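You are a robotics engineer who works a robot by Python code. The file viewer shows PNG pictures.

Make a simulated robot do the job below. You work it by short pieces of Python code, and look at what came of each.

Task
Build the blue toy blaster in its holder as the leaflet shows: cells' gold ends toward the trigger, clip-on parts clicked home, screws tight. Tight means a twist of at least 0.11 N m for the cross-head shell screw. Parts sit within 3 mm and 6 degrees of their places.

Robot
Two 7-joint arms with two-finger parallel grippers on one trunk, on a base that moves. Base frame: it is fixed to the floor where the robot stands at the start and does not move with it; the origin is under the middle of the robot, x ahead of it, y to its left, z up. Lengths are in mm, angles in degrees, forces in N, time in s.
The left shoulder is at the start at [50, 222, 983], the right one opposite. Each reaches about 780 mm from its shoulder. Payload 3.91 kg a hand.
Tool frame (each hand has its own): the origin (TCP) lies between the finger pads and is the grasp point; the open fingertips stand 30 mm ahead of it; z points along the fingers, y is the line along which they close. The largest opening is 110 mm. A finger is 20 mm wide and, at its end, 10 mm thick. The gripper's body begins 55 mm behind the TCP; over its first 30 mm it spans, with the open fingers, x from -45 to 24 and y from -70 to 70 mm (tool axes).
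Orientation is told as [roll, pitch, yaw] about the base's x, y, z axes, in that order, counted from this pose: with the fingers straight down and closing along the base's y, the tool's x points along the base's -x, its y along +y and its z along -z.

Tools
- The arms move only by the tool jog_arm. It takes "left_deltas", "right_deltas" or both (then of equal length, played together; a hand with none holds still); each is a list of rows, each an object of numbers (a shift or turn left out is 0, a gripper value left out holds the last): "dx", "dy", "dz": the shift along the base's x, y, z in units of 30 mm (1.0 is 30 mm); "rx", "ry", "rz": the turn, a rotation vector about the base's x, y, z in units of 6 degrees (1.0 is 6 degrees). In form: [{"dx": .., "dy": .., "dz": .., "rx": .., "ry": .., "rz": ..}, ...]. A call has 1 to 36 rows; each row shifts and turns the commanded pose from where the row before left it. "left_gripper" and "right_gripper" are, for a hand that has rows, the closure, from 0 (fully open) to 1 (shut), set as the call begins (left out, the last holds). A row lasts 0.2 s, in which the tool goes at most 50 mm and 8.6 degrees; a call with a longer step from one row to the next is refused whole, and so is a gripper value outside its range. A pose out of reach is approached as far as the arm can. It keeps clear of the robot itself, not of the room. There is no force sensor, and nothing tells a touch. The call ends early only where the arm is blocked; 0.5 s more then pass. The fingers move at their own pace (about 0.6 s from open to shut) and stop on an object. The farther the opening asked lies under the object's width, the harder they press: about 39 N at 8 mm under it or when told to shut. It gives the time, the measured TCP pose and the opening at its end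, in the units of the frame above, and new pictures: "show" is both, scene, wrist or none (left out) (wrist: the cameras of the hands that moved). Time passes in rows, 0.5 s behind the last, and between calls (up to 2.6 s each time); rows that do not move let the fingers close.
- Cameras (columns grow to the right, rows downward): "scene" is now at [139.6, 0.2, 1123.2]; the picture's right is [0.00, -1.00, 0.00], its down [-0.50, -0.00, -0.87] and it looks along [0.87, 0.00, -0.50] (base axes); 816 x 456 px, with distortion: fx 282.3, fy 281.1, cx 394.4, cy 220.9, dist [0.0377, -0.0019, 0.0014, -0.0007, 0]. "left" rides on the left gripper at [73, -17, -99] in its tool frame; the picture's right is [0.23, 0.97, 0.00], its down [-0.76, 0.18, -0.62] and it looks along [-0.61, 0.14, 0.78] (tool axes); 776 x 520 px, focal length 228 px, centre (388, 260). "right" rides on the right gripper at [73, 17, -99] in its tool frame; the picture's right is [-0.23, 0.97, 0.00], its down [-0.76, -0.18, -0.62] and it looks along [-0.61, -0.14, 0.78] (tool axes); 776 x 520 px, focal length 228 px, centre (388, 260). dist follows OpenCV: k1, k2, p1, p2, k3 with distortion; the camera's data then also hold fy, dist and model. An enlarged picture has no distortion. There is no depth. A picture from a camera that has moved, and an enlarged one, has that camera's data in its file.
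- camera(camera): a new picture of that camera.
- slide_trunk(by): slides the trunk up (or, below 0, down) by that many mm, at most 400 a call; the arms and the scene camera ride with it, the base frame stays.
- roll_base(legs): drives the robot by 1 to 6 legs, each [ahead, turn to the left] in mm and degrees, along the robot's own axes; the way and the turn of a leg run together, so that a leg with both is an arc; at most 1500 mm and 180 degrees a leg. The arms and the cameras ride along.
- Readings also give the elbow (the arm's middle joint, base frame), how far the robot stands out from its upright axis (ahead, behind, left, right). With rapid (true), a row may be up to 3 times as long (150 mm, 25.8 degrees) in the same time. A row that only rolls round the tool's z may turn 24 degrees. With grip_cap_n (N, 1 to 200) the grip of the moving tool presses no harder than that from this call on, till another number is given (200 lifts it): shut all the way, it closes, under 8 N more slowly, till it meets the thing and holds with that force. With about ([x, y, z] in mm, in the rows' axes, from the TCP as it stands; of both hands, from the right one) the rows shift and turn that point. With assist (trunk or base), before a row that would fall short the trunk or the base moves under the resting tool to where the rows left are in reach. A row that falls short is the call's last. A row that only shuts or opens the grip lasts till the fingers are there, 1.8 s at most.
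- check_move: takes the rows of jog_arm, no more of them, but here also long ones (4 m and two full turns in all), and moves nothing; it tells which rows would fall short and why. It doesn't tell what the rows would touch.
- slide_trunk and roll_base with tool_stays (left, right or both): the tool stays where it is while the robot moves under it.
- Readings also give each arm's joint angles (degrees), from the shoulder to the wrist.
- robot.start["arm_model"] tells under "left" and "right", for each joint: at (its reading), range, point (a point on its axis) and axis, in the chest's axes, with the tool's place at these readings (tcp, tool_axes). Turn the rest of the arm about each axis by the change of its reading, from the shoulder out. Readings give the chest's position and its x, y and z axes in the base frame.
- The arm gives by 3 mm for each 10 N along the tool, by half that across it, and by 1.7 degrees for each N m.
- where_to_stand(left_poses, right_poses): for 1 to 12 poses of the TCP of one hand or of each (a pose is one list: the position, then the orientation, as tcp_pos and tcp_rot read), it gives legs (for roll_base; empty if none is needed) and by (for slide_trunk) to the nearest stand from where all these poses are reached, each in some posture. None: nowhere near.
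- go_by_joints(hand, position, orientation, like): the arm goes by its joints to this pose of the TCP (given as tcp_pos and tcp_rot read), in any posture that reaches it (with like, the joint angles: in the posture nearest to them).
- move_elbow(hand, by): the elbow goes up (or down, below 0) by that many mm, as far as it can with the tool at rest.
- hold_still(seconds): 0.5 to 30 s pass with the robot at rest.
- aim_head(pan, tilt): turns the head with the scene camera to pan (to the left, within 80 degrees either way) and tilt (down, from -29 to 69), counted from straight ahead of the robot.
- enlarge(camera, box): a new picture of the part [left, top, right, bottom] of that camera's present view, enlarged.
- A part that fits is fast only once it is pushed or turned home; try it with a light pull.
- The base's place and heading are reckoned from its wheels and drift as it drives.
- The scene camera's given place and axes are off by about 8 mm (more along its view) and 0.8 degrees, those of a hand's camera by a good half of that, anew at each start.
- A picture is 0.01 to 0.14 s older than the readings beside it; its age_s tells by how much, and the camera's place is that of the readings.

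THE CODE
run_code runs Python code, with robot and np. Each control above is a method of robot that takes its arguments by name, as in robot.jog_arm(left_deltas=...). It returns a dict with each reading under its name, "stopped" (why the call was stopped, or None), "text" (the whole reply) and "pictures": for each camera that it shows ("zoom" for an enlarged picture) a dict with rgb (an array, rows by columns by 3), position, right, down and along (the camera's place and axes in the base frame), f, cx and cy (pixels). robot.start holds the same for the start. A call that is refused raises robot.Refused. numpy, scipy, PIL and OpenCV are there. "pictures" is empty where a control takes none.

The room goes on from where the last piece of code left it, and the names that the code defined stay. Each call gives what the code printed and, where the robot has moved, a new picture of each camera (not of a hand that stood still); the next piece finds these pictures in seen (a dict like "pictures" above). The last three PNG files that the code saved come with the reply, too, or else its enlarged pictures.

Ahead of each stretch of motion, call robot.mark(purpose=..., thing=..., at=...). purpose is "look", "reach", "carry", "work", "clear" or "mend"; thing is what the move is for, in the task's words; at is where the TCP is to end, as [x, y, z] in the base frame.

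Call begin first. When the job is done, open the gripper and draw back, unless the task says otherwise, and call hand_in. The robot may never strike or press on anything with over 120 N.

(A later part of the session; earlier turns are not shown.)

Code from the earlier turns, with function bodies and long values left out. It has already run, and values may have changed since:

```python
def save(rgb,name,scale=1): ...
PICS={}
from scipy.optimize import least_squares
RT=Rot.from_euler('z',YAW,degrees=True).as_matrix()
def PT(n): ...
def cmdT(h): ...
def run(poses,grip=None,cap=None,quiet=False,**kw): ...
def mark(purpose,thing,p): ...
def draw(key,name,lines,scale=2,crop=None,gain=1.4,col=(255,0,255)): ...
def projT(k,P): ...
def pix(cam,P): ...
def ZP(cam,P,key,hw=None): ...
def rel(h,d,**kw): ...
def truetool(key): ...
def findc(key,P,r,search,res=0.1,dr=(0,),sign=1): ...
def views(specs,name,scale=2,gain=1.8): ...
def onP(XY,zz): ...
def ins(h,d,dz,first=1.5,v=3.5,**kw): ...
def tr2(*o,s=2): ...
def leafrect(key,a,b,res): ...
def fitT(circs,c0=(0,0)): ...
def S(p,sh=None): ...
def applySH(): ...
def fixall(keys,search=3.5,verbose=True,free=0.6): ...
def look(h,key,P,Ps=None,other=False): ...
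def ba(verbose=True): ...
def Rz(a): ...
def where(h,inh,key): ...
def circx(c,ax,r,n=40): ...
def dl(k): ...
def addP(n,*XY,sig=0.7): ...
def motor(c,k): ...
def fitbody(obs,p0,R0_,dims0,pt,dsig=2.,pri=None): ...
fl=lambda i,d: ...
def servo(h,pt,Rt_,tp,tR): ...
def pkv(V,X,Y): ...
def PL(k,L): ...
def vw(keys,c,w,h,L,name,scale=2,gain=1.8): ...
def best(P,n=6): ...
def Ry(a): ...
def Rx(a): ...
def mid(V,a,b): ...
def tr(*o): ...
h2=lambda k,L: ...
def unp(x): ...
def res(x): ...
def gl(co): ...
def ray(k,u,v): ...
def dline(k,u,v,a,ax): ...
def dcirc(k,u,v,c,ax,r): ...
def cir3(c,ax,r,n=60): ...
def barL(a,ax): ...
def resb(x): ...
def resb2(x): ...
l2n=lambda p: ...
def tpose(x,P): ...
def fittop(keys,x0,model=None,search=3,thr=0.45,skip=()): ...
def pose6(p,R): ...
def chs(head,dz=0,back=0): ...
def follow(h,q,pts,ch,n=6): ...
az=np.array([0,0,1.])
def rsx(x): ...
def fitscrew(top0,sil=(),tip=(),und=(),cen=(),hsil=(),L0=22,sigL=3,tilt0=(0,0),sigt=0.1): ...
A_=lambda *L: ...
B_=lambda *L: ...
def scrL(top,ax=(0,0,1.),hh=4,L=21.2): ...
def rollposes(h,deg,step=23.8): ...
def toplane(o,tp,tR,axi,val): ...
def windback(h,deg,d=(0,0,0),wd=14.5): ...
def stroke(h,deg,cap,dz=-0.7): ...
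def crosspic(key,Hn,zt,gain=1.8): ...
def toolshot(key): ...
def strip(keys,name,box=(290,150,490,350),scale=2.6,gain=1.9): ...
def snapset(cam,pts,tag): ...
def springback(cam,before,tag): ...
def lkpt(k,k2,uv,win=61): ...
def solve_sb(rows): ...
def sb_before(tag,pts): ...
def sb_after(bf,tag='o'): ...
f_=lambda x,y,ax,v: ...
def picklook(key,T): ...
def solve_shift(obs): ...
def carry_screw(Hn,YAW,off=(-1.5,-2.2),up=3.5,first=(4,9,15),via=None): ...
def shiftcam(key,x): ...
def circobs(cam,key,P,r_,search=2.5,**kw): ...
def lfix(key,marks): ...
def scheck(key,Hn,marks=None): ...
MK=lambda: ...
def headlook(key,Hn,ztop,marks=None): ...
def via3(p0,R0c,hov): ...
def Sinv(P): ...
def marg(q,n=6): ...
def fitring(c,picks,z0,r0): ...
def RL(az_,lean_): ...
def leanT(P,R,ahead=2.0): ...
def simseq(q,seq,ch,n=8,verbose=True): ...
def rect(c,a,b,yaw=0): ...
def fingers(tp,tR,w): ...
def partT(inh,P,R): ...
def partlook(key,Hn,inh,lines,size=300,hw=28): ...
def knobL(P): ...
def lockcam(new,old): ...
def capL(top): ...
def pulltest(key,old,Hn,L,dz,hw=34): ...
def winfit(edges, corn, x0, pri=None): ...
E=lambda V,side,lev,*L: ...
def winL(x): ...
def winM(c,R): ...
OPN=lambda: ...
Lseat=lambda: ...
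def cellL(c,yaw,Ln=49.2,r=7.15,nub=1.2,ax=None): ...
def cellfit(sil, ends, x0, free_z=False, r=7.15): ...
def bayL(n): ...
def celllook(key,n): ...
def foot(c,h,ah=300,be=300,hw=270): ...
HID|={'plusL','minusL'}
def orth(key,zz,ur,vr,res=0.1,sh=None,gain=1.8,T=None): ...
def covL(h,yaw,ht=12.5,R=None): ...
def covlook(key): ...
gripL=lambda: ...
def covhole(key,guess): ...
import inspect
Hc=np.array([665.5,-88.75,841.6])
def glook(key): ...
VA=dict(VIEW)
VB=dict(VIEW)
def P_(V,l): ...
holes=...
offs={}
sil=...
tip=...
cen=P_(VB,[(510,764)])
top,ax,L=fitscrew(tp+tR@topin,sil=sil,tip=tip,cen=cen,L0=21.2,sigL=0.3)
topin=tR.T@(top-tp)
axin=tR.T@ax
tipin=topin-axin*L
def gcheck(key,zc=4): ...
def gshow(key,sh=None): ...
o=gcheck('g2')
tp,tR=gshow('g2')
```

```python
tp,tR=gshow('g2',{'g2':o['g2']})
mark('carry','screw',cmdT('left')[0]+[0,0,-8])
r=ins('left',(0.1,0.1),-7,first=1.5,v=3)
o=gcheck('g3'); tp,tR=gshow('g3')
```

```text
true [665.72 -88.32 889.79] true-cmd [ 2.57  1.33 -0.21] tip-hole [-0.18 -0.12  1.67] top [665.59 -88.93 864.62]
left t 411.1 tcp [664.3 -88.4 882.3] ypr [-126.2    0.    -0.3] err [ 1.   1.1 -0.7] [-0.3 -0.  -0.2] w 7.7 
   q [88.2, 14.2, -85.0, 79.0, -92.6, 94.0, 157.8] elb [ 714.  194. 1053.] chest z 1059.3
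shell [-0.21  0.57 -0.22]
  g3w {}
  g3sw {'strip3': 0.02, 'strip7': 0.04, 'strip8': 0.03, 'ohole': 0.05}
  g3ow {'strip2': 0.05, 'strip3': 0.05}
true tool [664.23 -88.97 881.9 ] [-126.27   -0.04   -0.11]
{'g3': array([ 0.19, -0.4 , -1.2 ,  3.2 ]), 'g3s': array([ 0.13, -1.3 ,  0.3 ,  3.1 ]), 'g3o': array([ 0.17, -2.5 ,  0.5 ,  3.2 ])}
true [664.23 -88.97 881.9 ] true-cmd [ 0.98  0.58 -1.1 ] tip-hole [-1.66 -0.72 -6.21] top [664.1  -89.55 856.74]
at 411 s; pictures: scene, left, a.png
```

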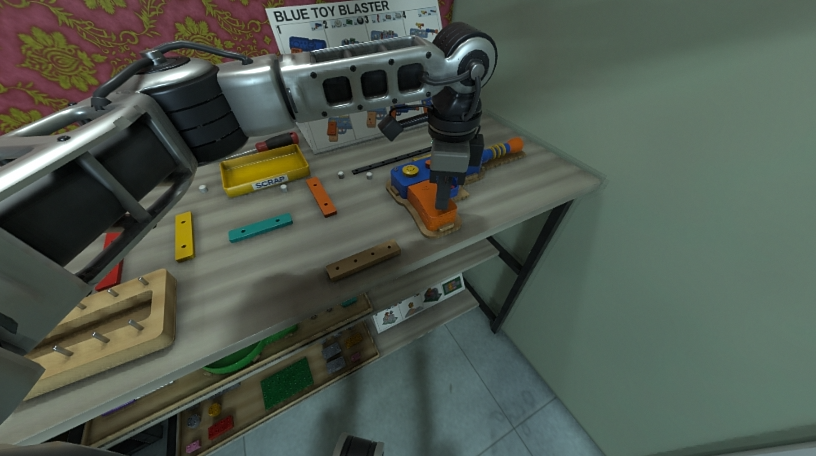

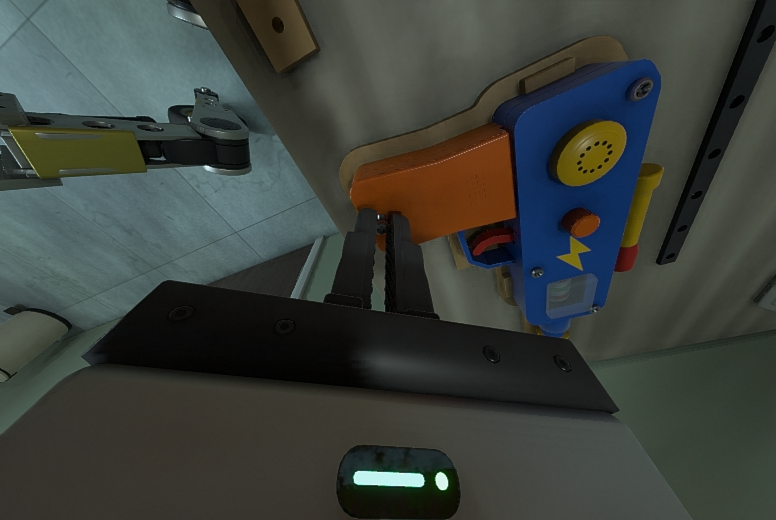

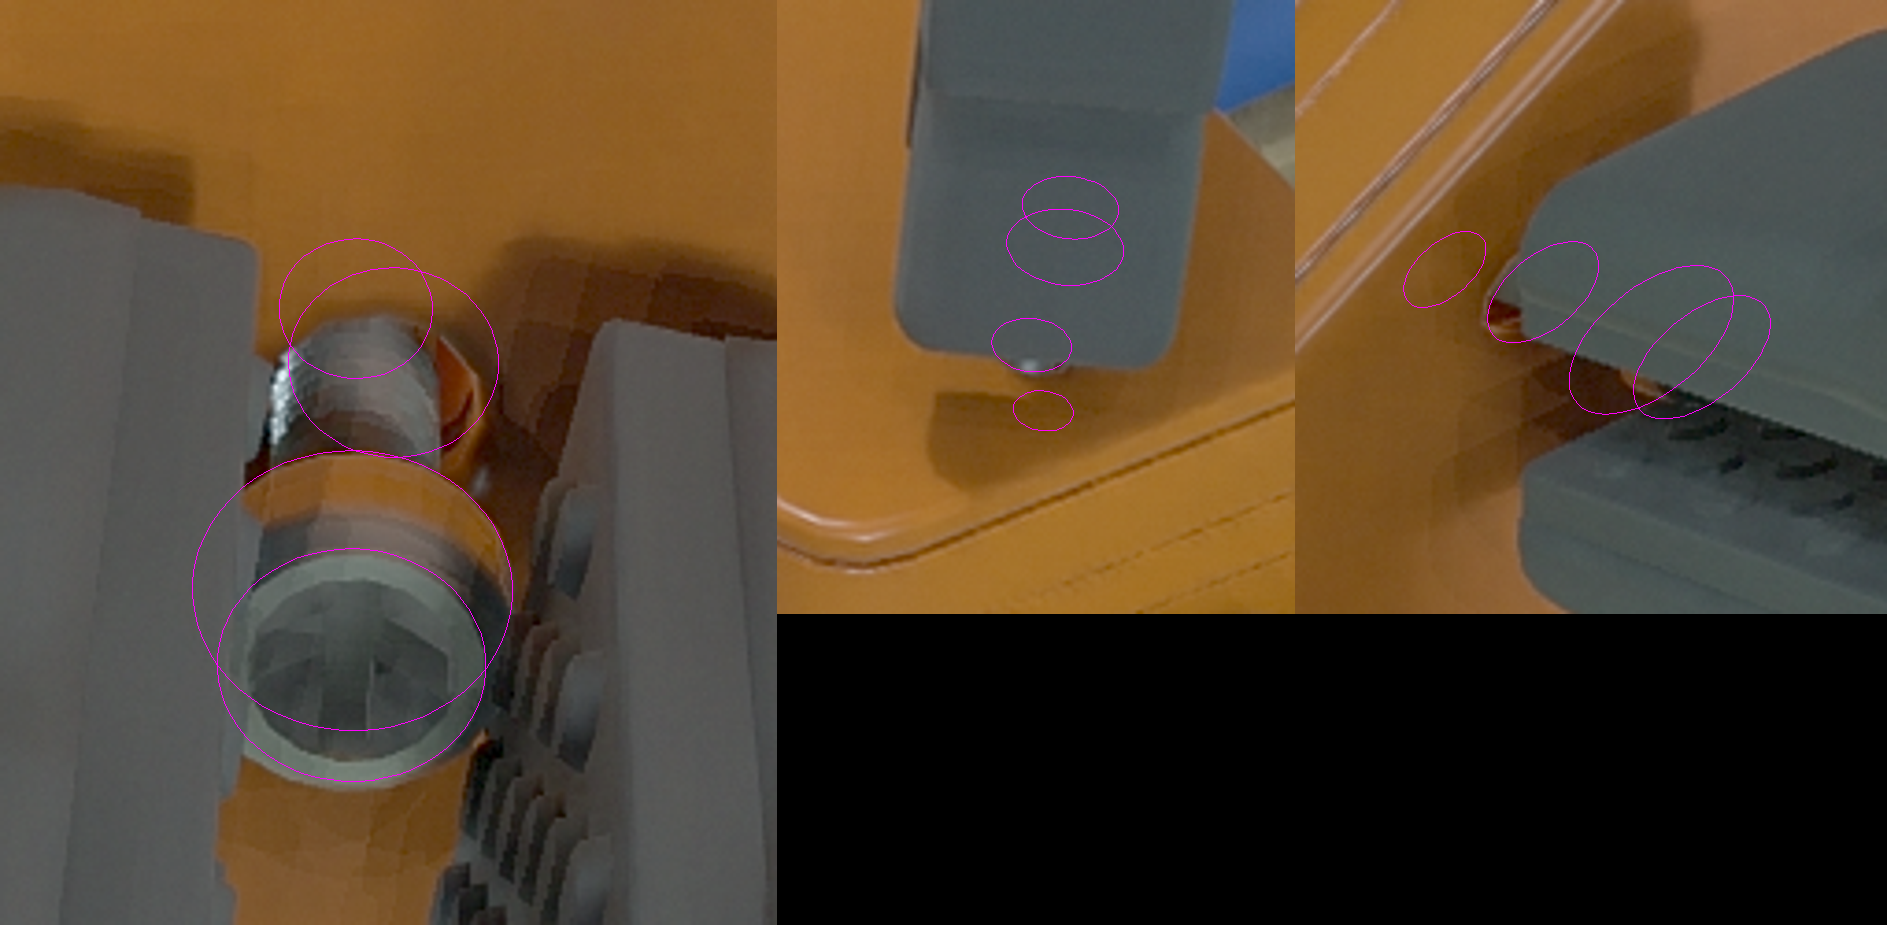

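```python
mark('work','screw',cmdT('left')[0]+[0.5,0,-9])
r=ins('left',(0.5,0.1),-9.4,first=2.5,v=3)
o=gcheck('g4'); tp,tR=gshow('g4'); toolshot('g4t')
```

```text
left t 412.4 tcp [663.8 -88.3 876. ] ypr [-126.2    0.2   -0.3] err [0.1 1.1 2.4] [-0.3 -0.2 -0.2] w 7.7 
   q [87.5, 14.3, -85.5, 79.3, -93.4, 93.1, 157.9] elb [ 718.  200. 1050.] chest z 1059.4
shell [-0.21  0.57 -0.22]
  g4w {}
  g4sw {'strip3': 0.04, 'strip7': 0.04, 'strip8': 0.06, 'ohole': 0.02}
  g4ow {'strip2': 0.1, 'strip3': 0.09}
true tool [664.35 -87.47 875.15] [-126.21    0.16   -0.31]
{'g4': array([ 0.14,  2.6 , -1.1 ,  3.2 ]), 'g4s': array([ 0.1, -0.4, -1.8,  3.2]), 'g4o': array([ 0.1, -1.4, -2.6,  3.2])}
true [664.35 -87.47 875.15] true-cmd [0.6  1.98 1.55] tip-hole [ -1.38   0.62 -12.96] top [664.31 -88.14 849.99]
at 412 s; pictures: scene, left, a.png
```

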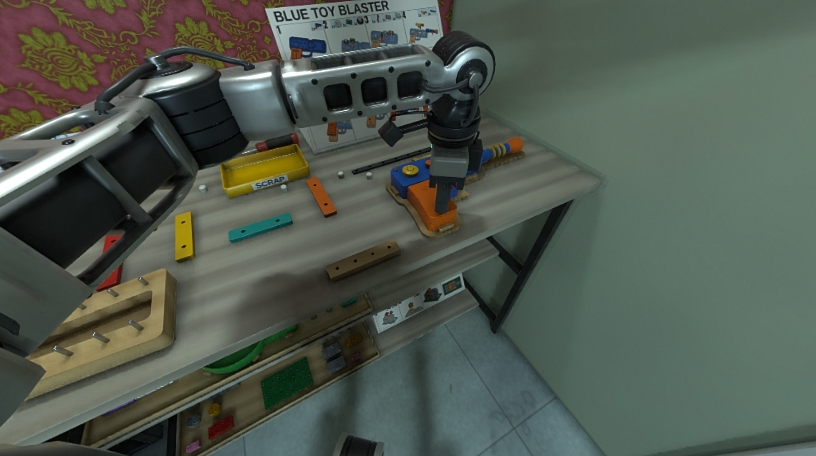

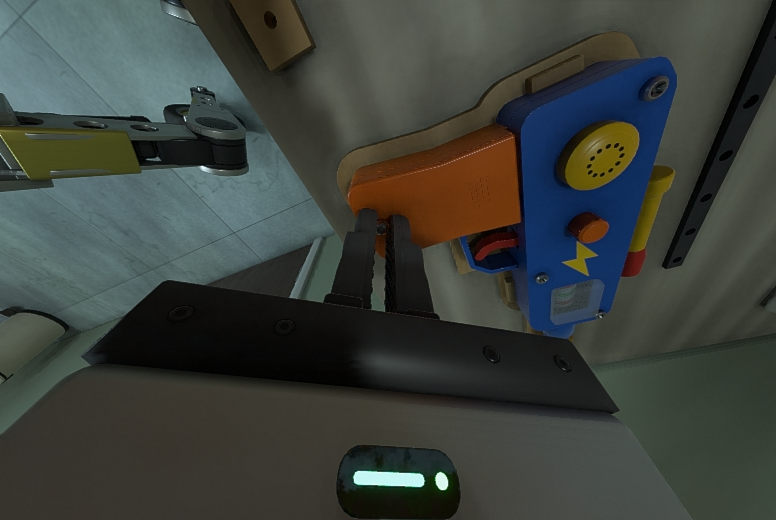

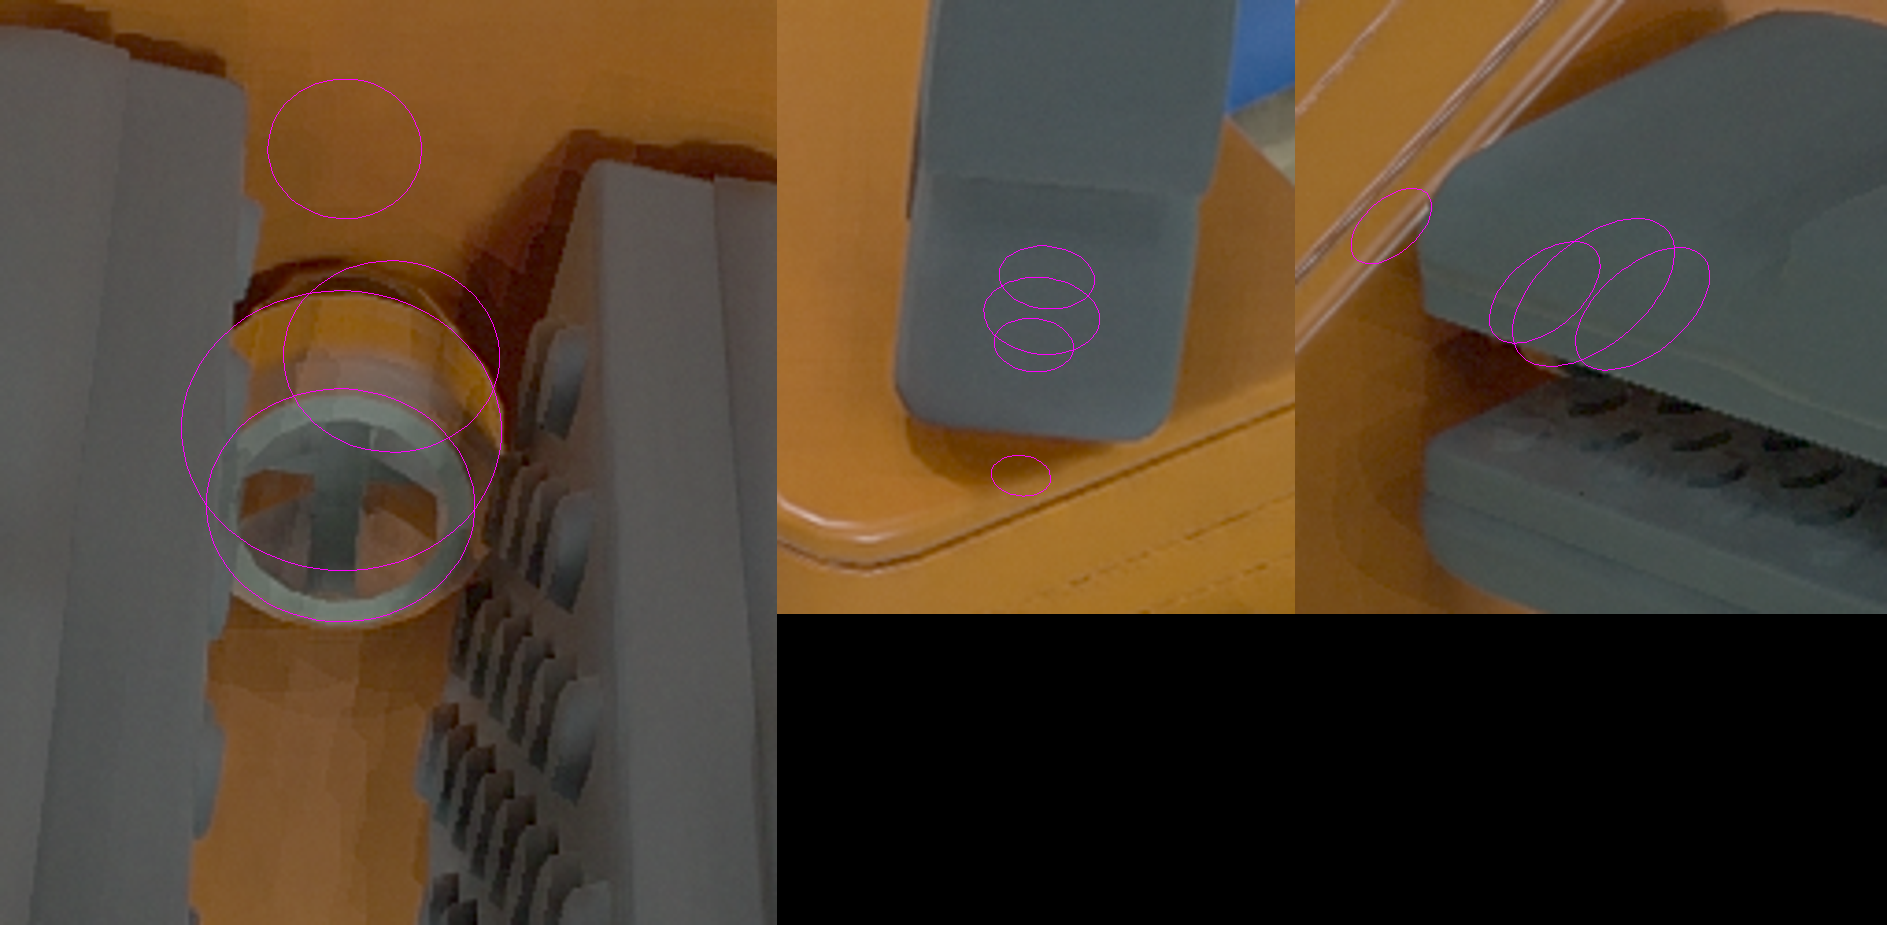

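```python
mark('work','screw',cmdT('left')[0])
r=run({'left':rollposes('left',320)})
o=gcheck('g5'); tp,tR=gshow('g5'); toolshot('g5t')
strip(['g4t','g5t'],'b.png')
```

```text
left t 415.6 tcp [665.1 -88.6 873.9] ypr [-85.9   0.   -0.1] err [1.4 0.8 0.3] [-0.1 -0.   0.1] w 7.7 
   q [89.2, 14.3, -88.1, 79.1, -91.1, 91.3, -161.8] elb [ 713.  194. 1059.] chest z 1059.3
shell [-0.21  0.57 -0.22]
  g5w {'strip3': 0.08}
  g5sw {'strip7': 0.02, 'strip8': 0.02, 'ohole': 0.03}
  g5ow {'strip2': 0.05, 'strip3': 0.05}
true tool [664.85 -86.57 874.35] [-85.98   0.01  -0.09]
{'g5': array([ 0.09, -0.9 , -2.6 ,  3.  ]), 'g5s': array([ 0.09,  1.7 , -2.5 ,  3.2 ]), 'g5o': array([ 0.08,  0.9 , -1.9 ,  3.2 ])}
true [664.85 -86.57 874.35] true-cmd [1.1  2.88 0.75] tip-hole [ -0.65   1.56 -13.77] top [665.12 -87.09 849.18]
at 416 s; pictures: scene, left, a.png, b.png
```

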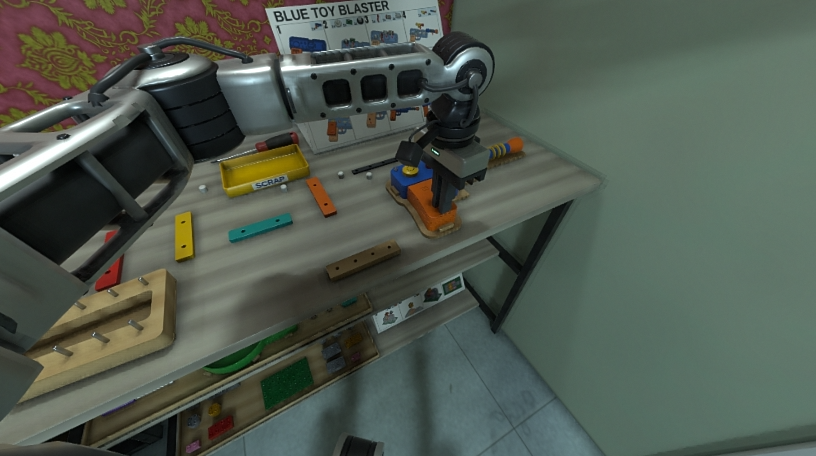

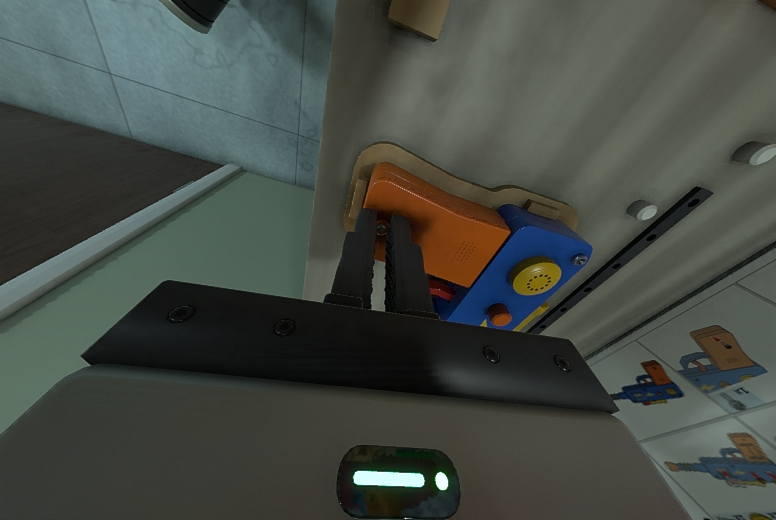

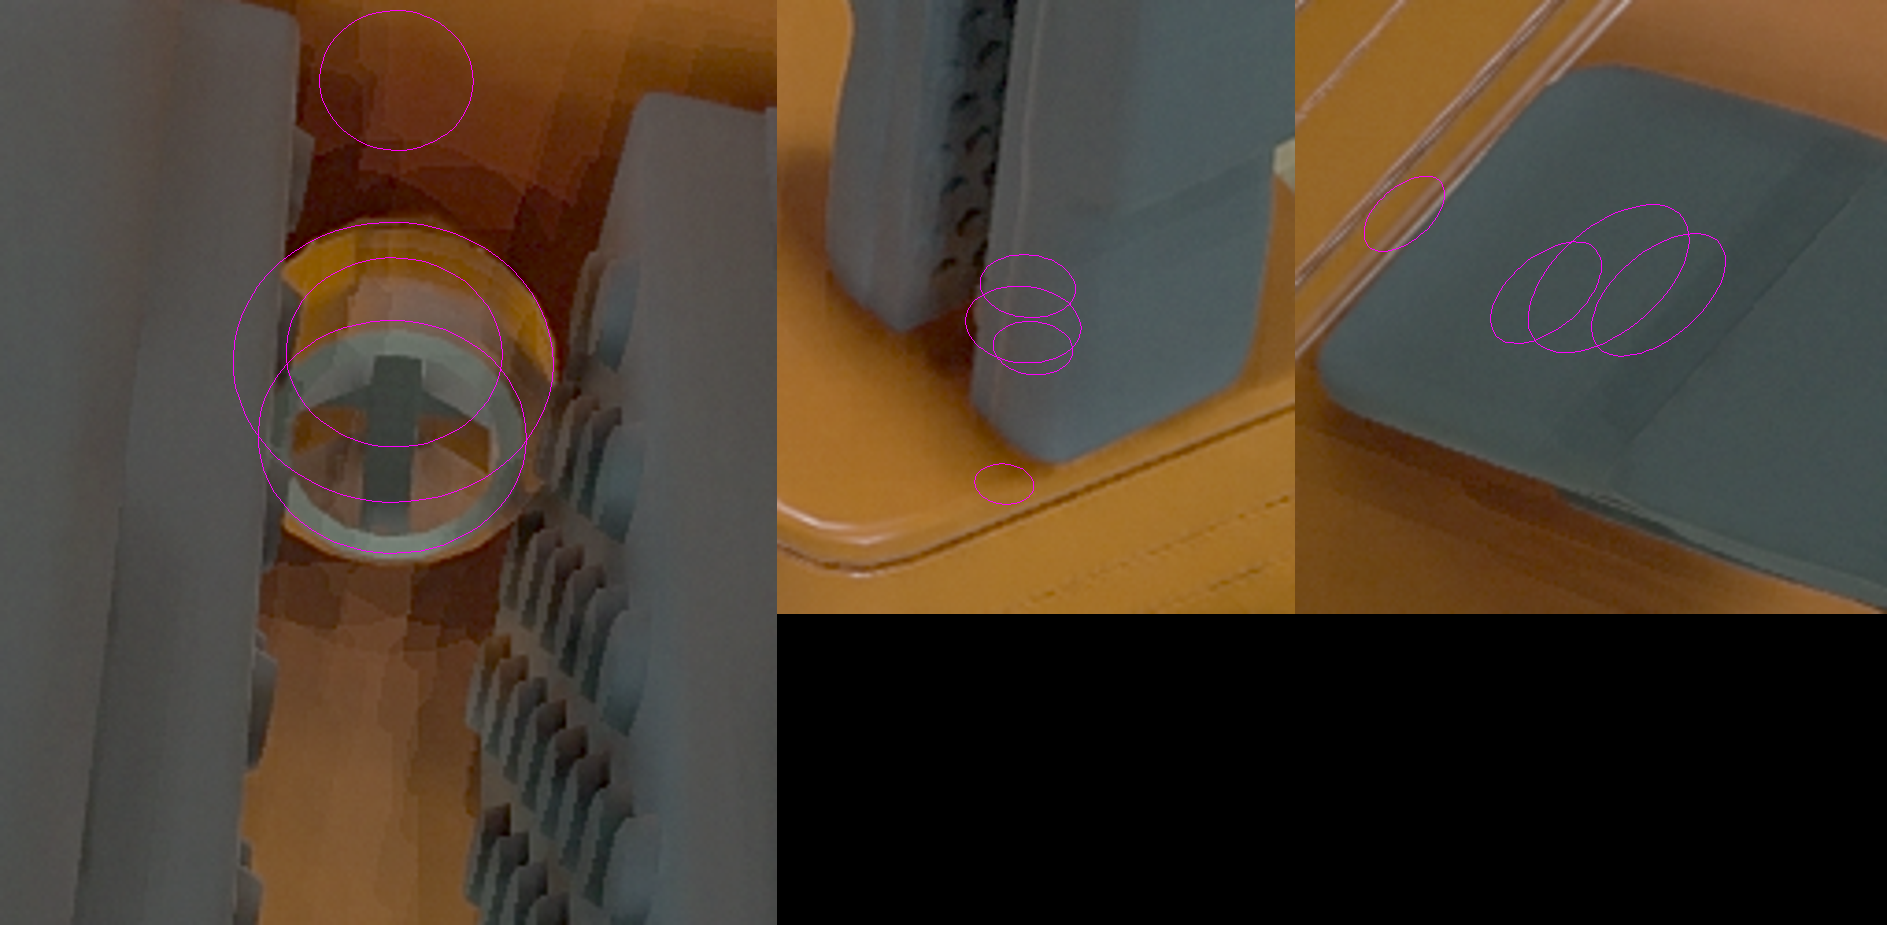

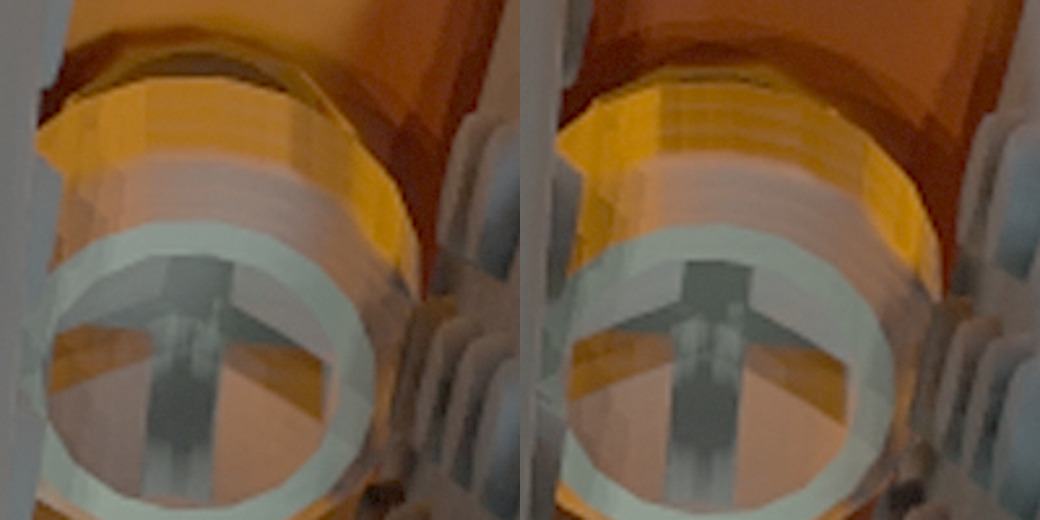

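```python
r=windback('left',320,(0,0,0.3))
def ghead(key,ztop):
    bx=[Hc+[x,y,z_] for x in(-4,4) for y in(-4,4) for z_ in(0,8)]
    tp,tR=look('left',key,bx,bx,True); toolshot(key+'t')
    top=np.r_[Hc[:2],ztop]
    o_=findc(key,top,2.9,3.0); T=top+[o_[1],o_[2],0]
    print('ring',np.round(o_,2),'head in tool (at assumed z)',(tR.T@(T-tp)).round(2),'true',tp.round(2),'true-cmd',(tp-cmdT('left')[0]).round(2))
    Lx=scrL(T)[:2]; Ly=scrL(top)[:2]+fingers(tp,tR,14.5)
    views([(key,Hc+[0,0,6],210,210,PL(key,Lx)),(key+'s',Hc+[0,0,4],140,166,PL(key+'s',Ly)),(key+'o',Hc+[0,0,4],160,166,PL(key+'o',Ly))],'a.png',3.7)
    return tp,tR
tp,tR=ghead('g6',849.2)
```

```text
left t 419.5 tcp [664.1 -88.  872.8] ypr [-126.     0.2   -0.1] err [ 0.4  1.5 -1.1] [-0.1 -0.2 -0. ] w 15.1 
   q [87.6, 14.2, -86.1, 79.1, -93.1, 92.8, 158.1] elb [ 713.  196. 1051.] chest z 1058.9
shell [-0.21  0.57 -0.22]
  g6w {}
  g6sw {'strip3': 0.04, 'strip7': 0.01, 'strip8': 0.02, 'ohole': 0.01}
  g6ow {'strip2': 0.05, 'strip3': 0.05}
true tool [663.32 -88.25 871.39] [-125.99    0.15   -0.09]
ring [ 0.45 -2.1   0.3   2.9 ] head in tool (at assumed z) [-0.12  0.11 22.19] true [663.32 -88.25 871.39] true-cmd [-0.43  1.2  -2.51]
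at 420 s; pictures: scene, left, a.png
```

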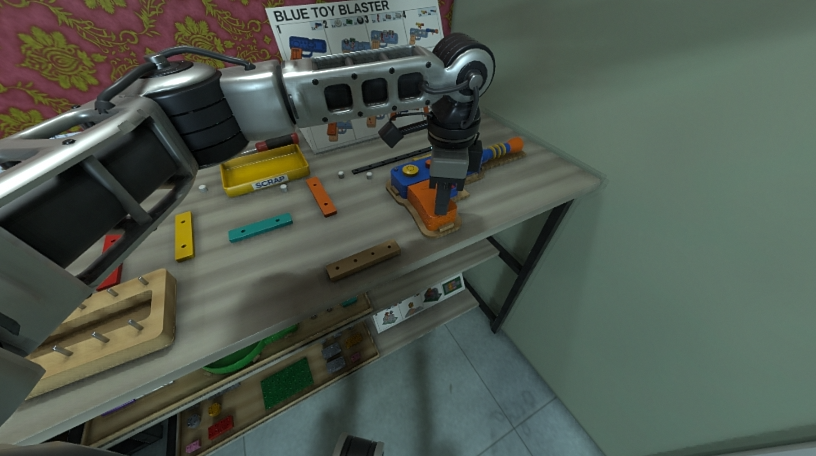

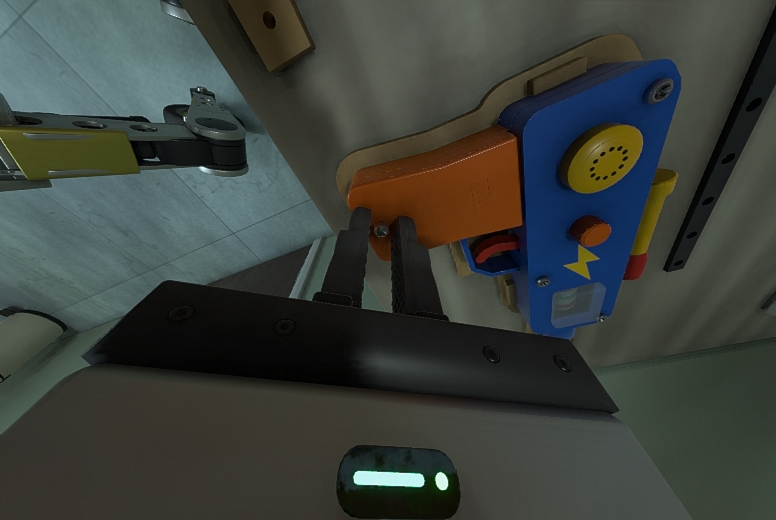

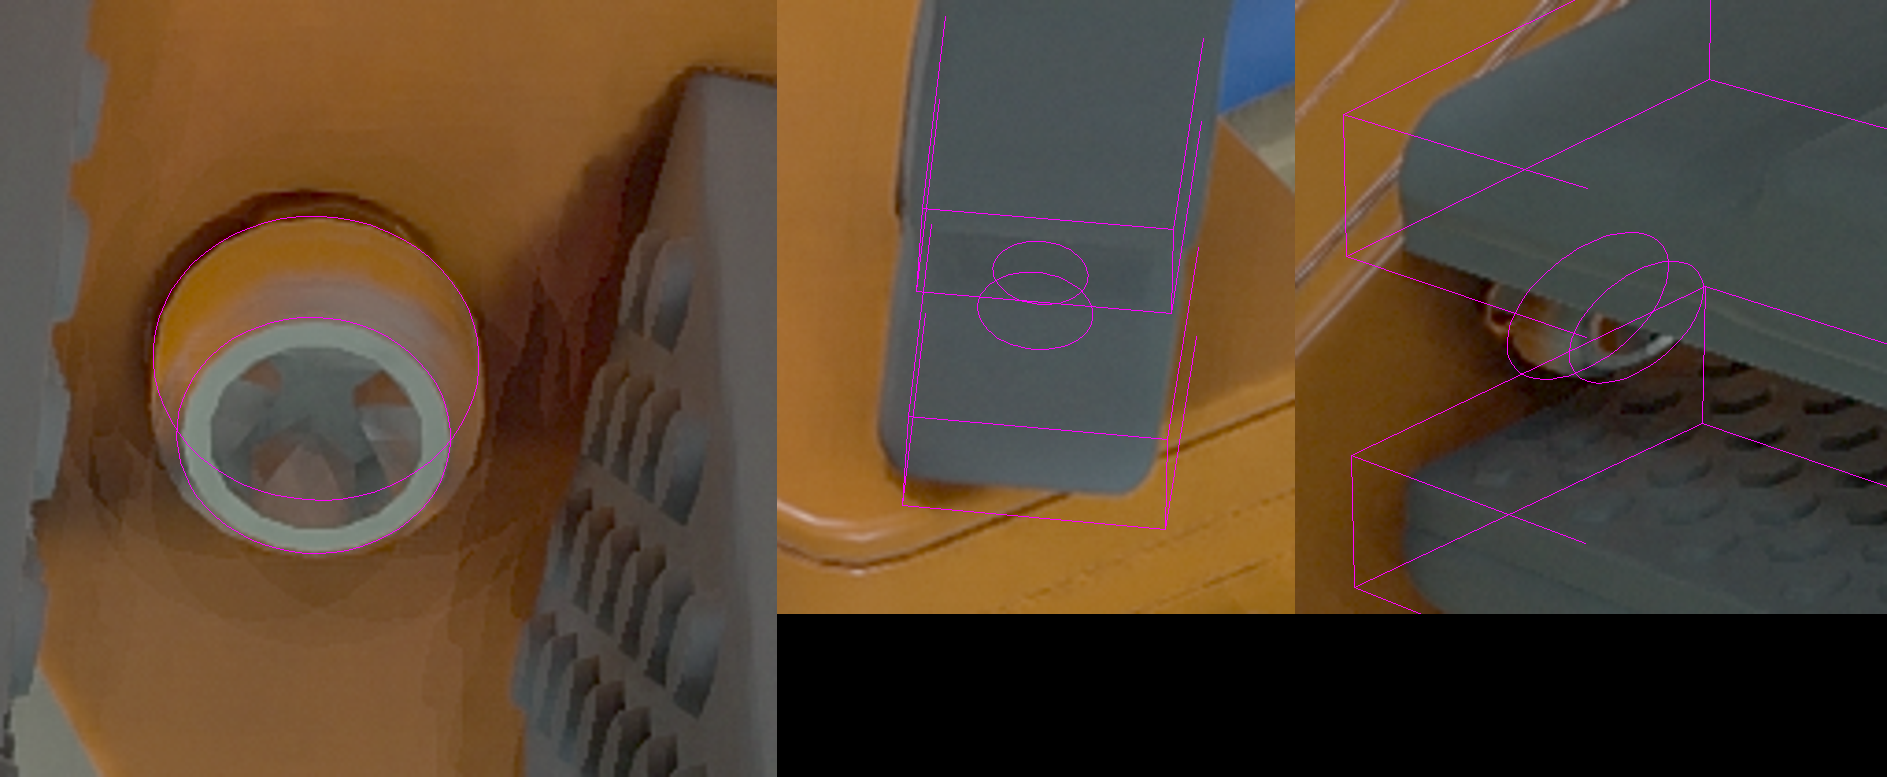

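```python
print(HID)
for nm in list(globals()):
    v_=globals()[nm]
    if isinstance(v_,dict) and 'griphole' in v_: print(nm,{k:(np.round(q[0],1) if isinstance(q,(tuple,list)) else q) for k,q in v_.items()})
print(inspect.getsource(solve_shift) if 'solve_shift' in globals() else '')
```

```text
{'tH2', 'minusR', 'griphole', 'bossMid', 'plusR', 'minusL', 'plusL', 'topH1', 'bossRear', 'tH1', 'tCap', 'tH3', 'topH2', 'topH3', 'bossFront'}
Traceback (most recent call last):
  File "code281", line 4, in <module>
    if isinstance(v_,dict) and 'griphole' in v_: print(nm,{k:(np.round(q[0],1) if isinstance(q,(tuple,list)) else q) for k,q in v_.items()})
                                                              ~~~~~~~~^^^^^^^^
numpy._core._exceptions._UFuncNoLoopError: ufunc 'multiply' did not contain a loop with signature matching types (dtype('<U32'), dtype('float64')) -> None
at 420 s; pictures: none, as the robot has not moved
```

```python
for n in ['tH1','tH2','tH3','tCap']:
    print(n,PT(n), pix('left',PT(n)))
tp,tR=truetool('g6')
Lx=[cir3(np.r_[PT(n)[:2],846.4],az,2.9) for n in ['tH1','tH2','tH3']]
ks=[]
for i,n in enumerate(['tH1','tH2','tH3']):
    P=np.r_[PT(n)[:2],846.4]; uv=pix('left',P)
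    if 15<uv[0]<761 and 12<uv[1]<340:
        ZP('left',P,'g6m%d'%i); ks.append(('g6m%d'%i,P,160,160,PL('g6m%d'%i,[cir3(P,az,2.9),cir3(P,az,3.67)]))); print(n,np.round(findc('g6m%d'%i,P,2.9,3.0),2))
views(ks,'a.png',3.7)
```

```text
tH1 [803.84 -73.15 842.4 ] [662.98  86.55]
tH2 [ 757.55 -177.84  842.4 ] [545.55 279.25]
tH3 [ 804.22 -244.98  842.4 ] [603.4  315.88]
tCap [781.74 -94.06 842.4 ] [598.28 155.1 ]
tH1 [ 0.32 -3.   -0.5   2.9 ]
tH2 [ 0.3 -2.8  0.7  2.9]
tH3 [ 0.16 -1.4   3.    2.9 ]
at 420 s; pictures: a.png
```

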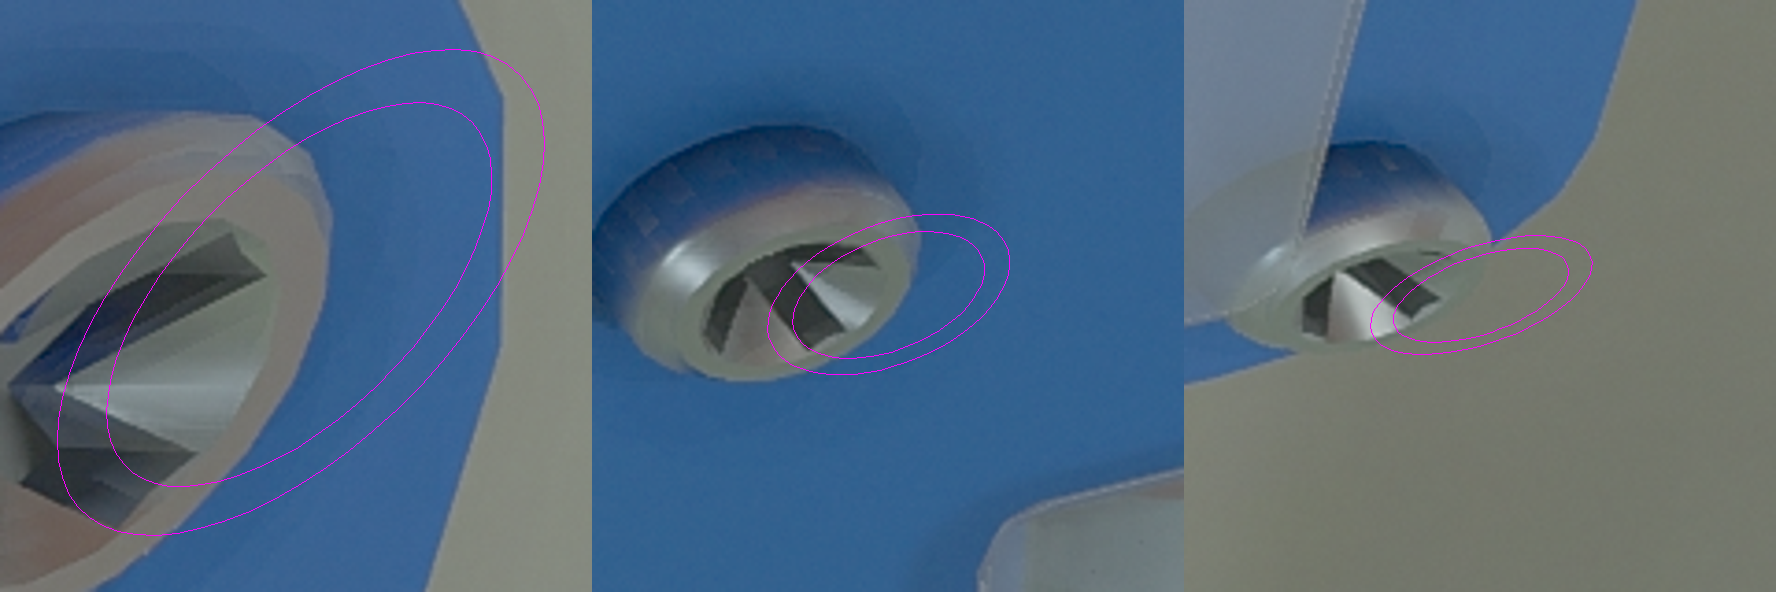

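```python
mark('work','screw',cmdT('left')[0]+[0,0,1])
r=rel('left',[0,-0.3,1.8],v=6,wait=0)
r=stroke('left',320,18,dz=-0.5)
toolshot('g7t'); save(draw('g7t',None,[],1.5,gain=1.9),'b.png') if False else strip(['g5t','g7t'],'b.png')
def gfix(key,verbose=True):
    ob=[]
    for i,n in enumerate(['tH1','tH2','tH3']):
        P=np.r_[PT(n)[:2],846.4]; uv=pix('left',P)
        if 15<uv[0]<761 and 12<uv[1]<305:
            k=key+'m%d'%i; ZP('left',P,k); o_=findc(k,P,2.9,4.5)
            if verbose: print(n,np.round(o_,2))
            if o_[0]>0.24: ob.append((k,*projT(k,P+[o_[1],o_[2],0]),P))
    if len(ob)>=2:
        shiftcam(key,solve_shift(ob))
    return truetool(key)
r=windback('left',320,(0,0,0.2))
def ghead(key,ztop):
    bx=[Hc+[x,y,z_] for x in(-4,4) for y in(-4,4) for z_ in(0,8)]
    tp,tR=look('left',key,bx,bx,True); toolshot(key+'t'); tp,tR=gfix(key)
    top=np.r_[Hc[:2],ztop]
    o_=findc(key,top,2.9,3.0); T=top+[o_[1],o_[2],0]
    d=RT.T@PICS[key]['p']-top; dz=-(o_[1]*d[0]+o_[2]*d[1])/(d[0]**2+d[1]**2)*d[2]
    print('ring',np.round(o_,2),'head top about',round(ztop+dz,2),'head in tool (at assumed z)',(tR.T@(T-tp)).round(2),'true',tp.round(2),'true-cmd',(tp-cmdT('left')[0]).round(2))
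    Lx=scrL(T)[:2]; Ly=scrL(top)[:2]
    views([(key,Hc+[0,0,6],210,210,PL(key,Lx)),(key+'s',Hc+[0,0,4],140,166,PL(key+'s',Ly)),(key+'o',Hc+[0,0,4],160,166,PL(key+'o',Ly))],'a.png',3.7)
    return tp,tR
tp,tR=ghead('g8',848.1)
```

```text
left t 420.0 tcp [664.6 -88.3 875.2] ypr [-126.1    0.1   -0.1] err [ 0.9  1.4 -0.5] [-0.1 -0.1 -0.1] w 15.1 
   q [87.8, 14.2, -86.0, 79.1, -92.9, 92.9, 158.0] elb [ 714.  197. 1051.] chest z 1058.9
left t 424.1 tcp [664.1 -88.1 874.9] ypr [-86.3   0.1   0. ] err [ 0.3  1.7 -0.3] [ 0.  -0.1 -0.3] w 7.9 
   q [89.2, 14.1, -88.1, 78.7, -91.1, 91.7, -162.3] elb [ 716.  195. 1057.] chest z 1058.9
left t 428.1 tcp [664.1 -88.2 875.1] ypr [-126.1    0.    -0.1] err [ 0.3  1.6 -0.3] [-0.1 -0.  -0.1] w 14.7 
   q [87.8, 14.1, -86.1, 78.8, -92.8, 92.9, 157.8] elb [ 712.  194. 1052.] chest z 1059.7
shell [-0.21  0.57 -0.22]
  g8w {}
  g8sw {'strip3': 0.03, 'strip7': 0.02, 'strip8': 0.06, 'ohole': 0.04}
  g8ow {'strip2': 0.1, 'strip3': 0.09}
true tool [664.42 -88.08 874.19] [-126.16   -0.06    0.  ]
tH1 [ 0.36 -0.8  -0.8   2.9 ]
tH2 [ 0.28 -1.1  -0.7   2.9 ]
shift [ 1.05  0.65 -0.2 ] res [-0.9 -0.5  1.3  0.7]
ring [ 0.46 -0.2   0.5   2.9 ] head top about 847.49 head in tool (at assumed z) [-0.74  0.36 25.89] true [665.47 -87.44 873.99] true-cmd [ 1.72  2.31 -1.41]
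at 428 s; pictures: scene, b.png, a.png
```

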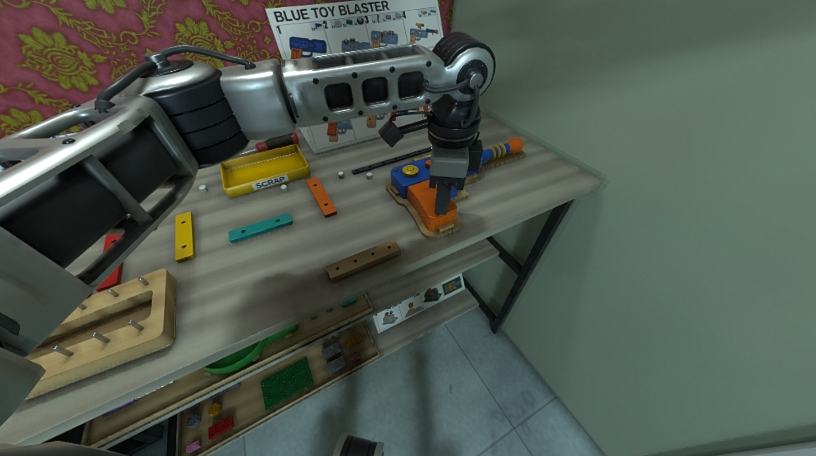

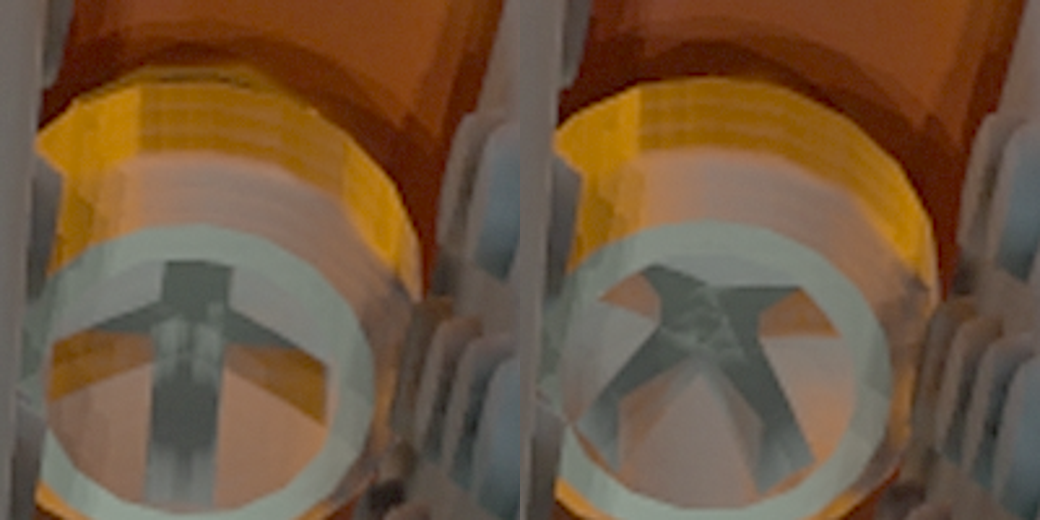

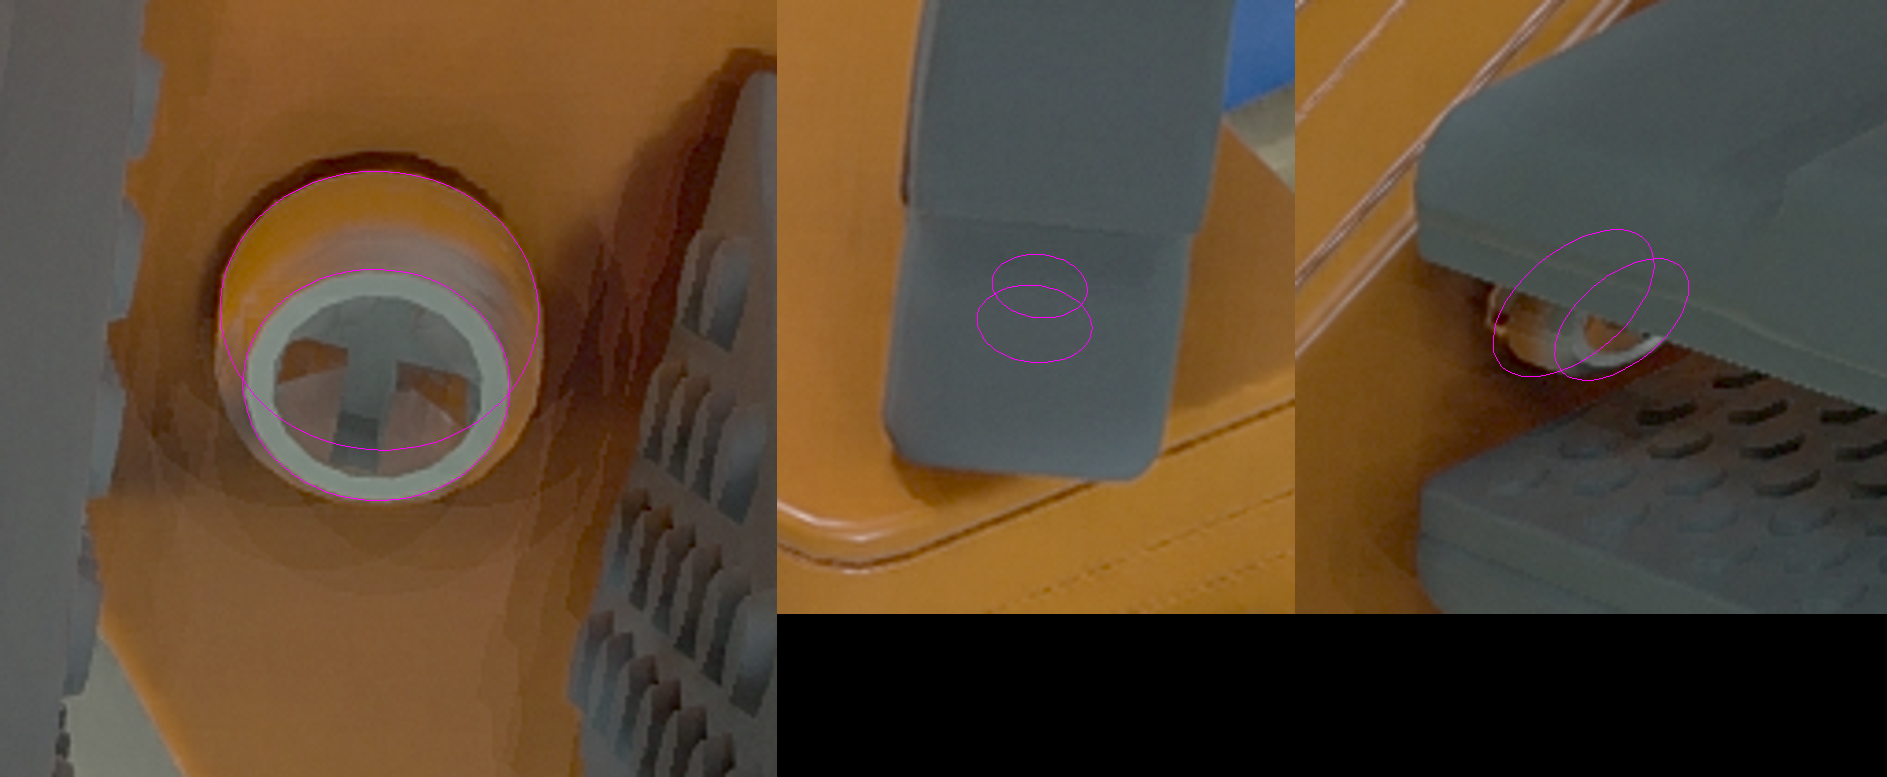

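```python
r=stroke('left',320,18,dz=-0.6)
toolshot('g9t')
r=windback('left',320,(0,0,0.0))
tp,tR=ghead('g10',847.1)
strip(['g8t','g9t','g10t'],'b.png',box=(280,110,500,350))
```

```text
left t 432.3 tcp [664.4 -88.1 875. ] ypr [-86.1  -0.2   0.1] err [0.6 1.7 0.2] [ 0.1  0.2 -0.1] w 8.2 
   q [89.2, 14.2, -88.1, 78.8, -91.0, 91.4, -162.2] elb [ 714.  198. 1058.] chest z 1059.7
left t 436.2 tcp [661.9 -87.5 873.7] ypr [-126.1   -0.     0.1] err [-1.8  2.3 -1.1] [ 0.1  0.  -0.1] w 14.3 
   q [88.3, 14.2, -86.6, 79.0, -92.2, 92.7, 158.0] elb [ 715.  196. 1051.] chest z 1058.1
shell [-0.21  0.57 -0.22]
  g10w {}
  g10sw {'strip3': 0.06, 'strip7': 0.05, 'strip8': 0.03, 'ohole': 0.04}
  g10ow {'strip2': 0.1, 'strip3': 0.09}
true tool [664.09 -86.98 874.12] [-126.12   -0.02    0.13]
tH1 [ 0.35 -0.5  -0.2   2.9 ]
tH2 [ 0.29 -0.8   0.    2.9 ]
shift [ 0.7   0.07 -0.12] res [-1.  -0.6  1.4  0.8]
ring [ 0.46 -0.2   0.4   2.9 ] head top about 846.63 head in tool (at assumed z) [-0.9   1.3  26.89] true [664.79 -86.91 874.  ] true-cmd [ 1.04  2.84 -0.8 ]
at 436 s; pictures: scene, a.png, b.png
```

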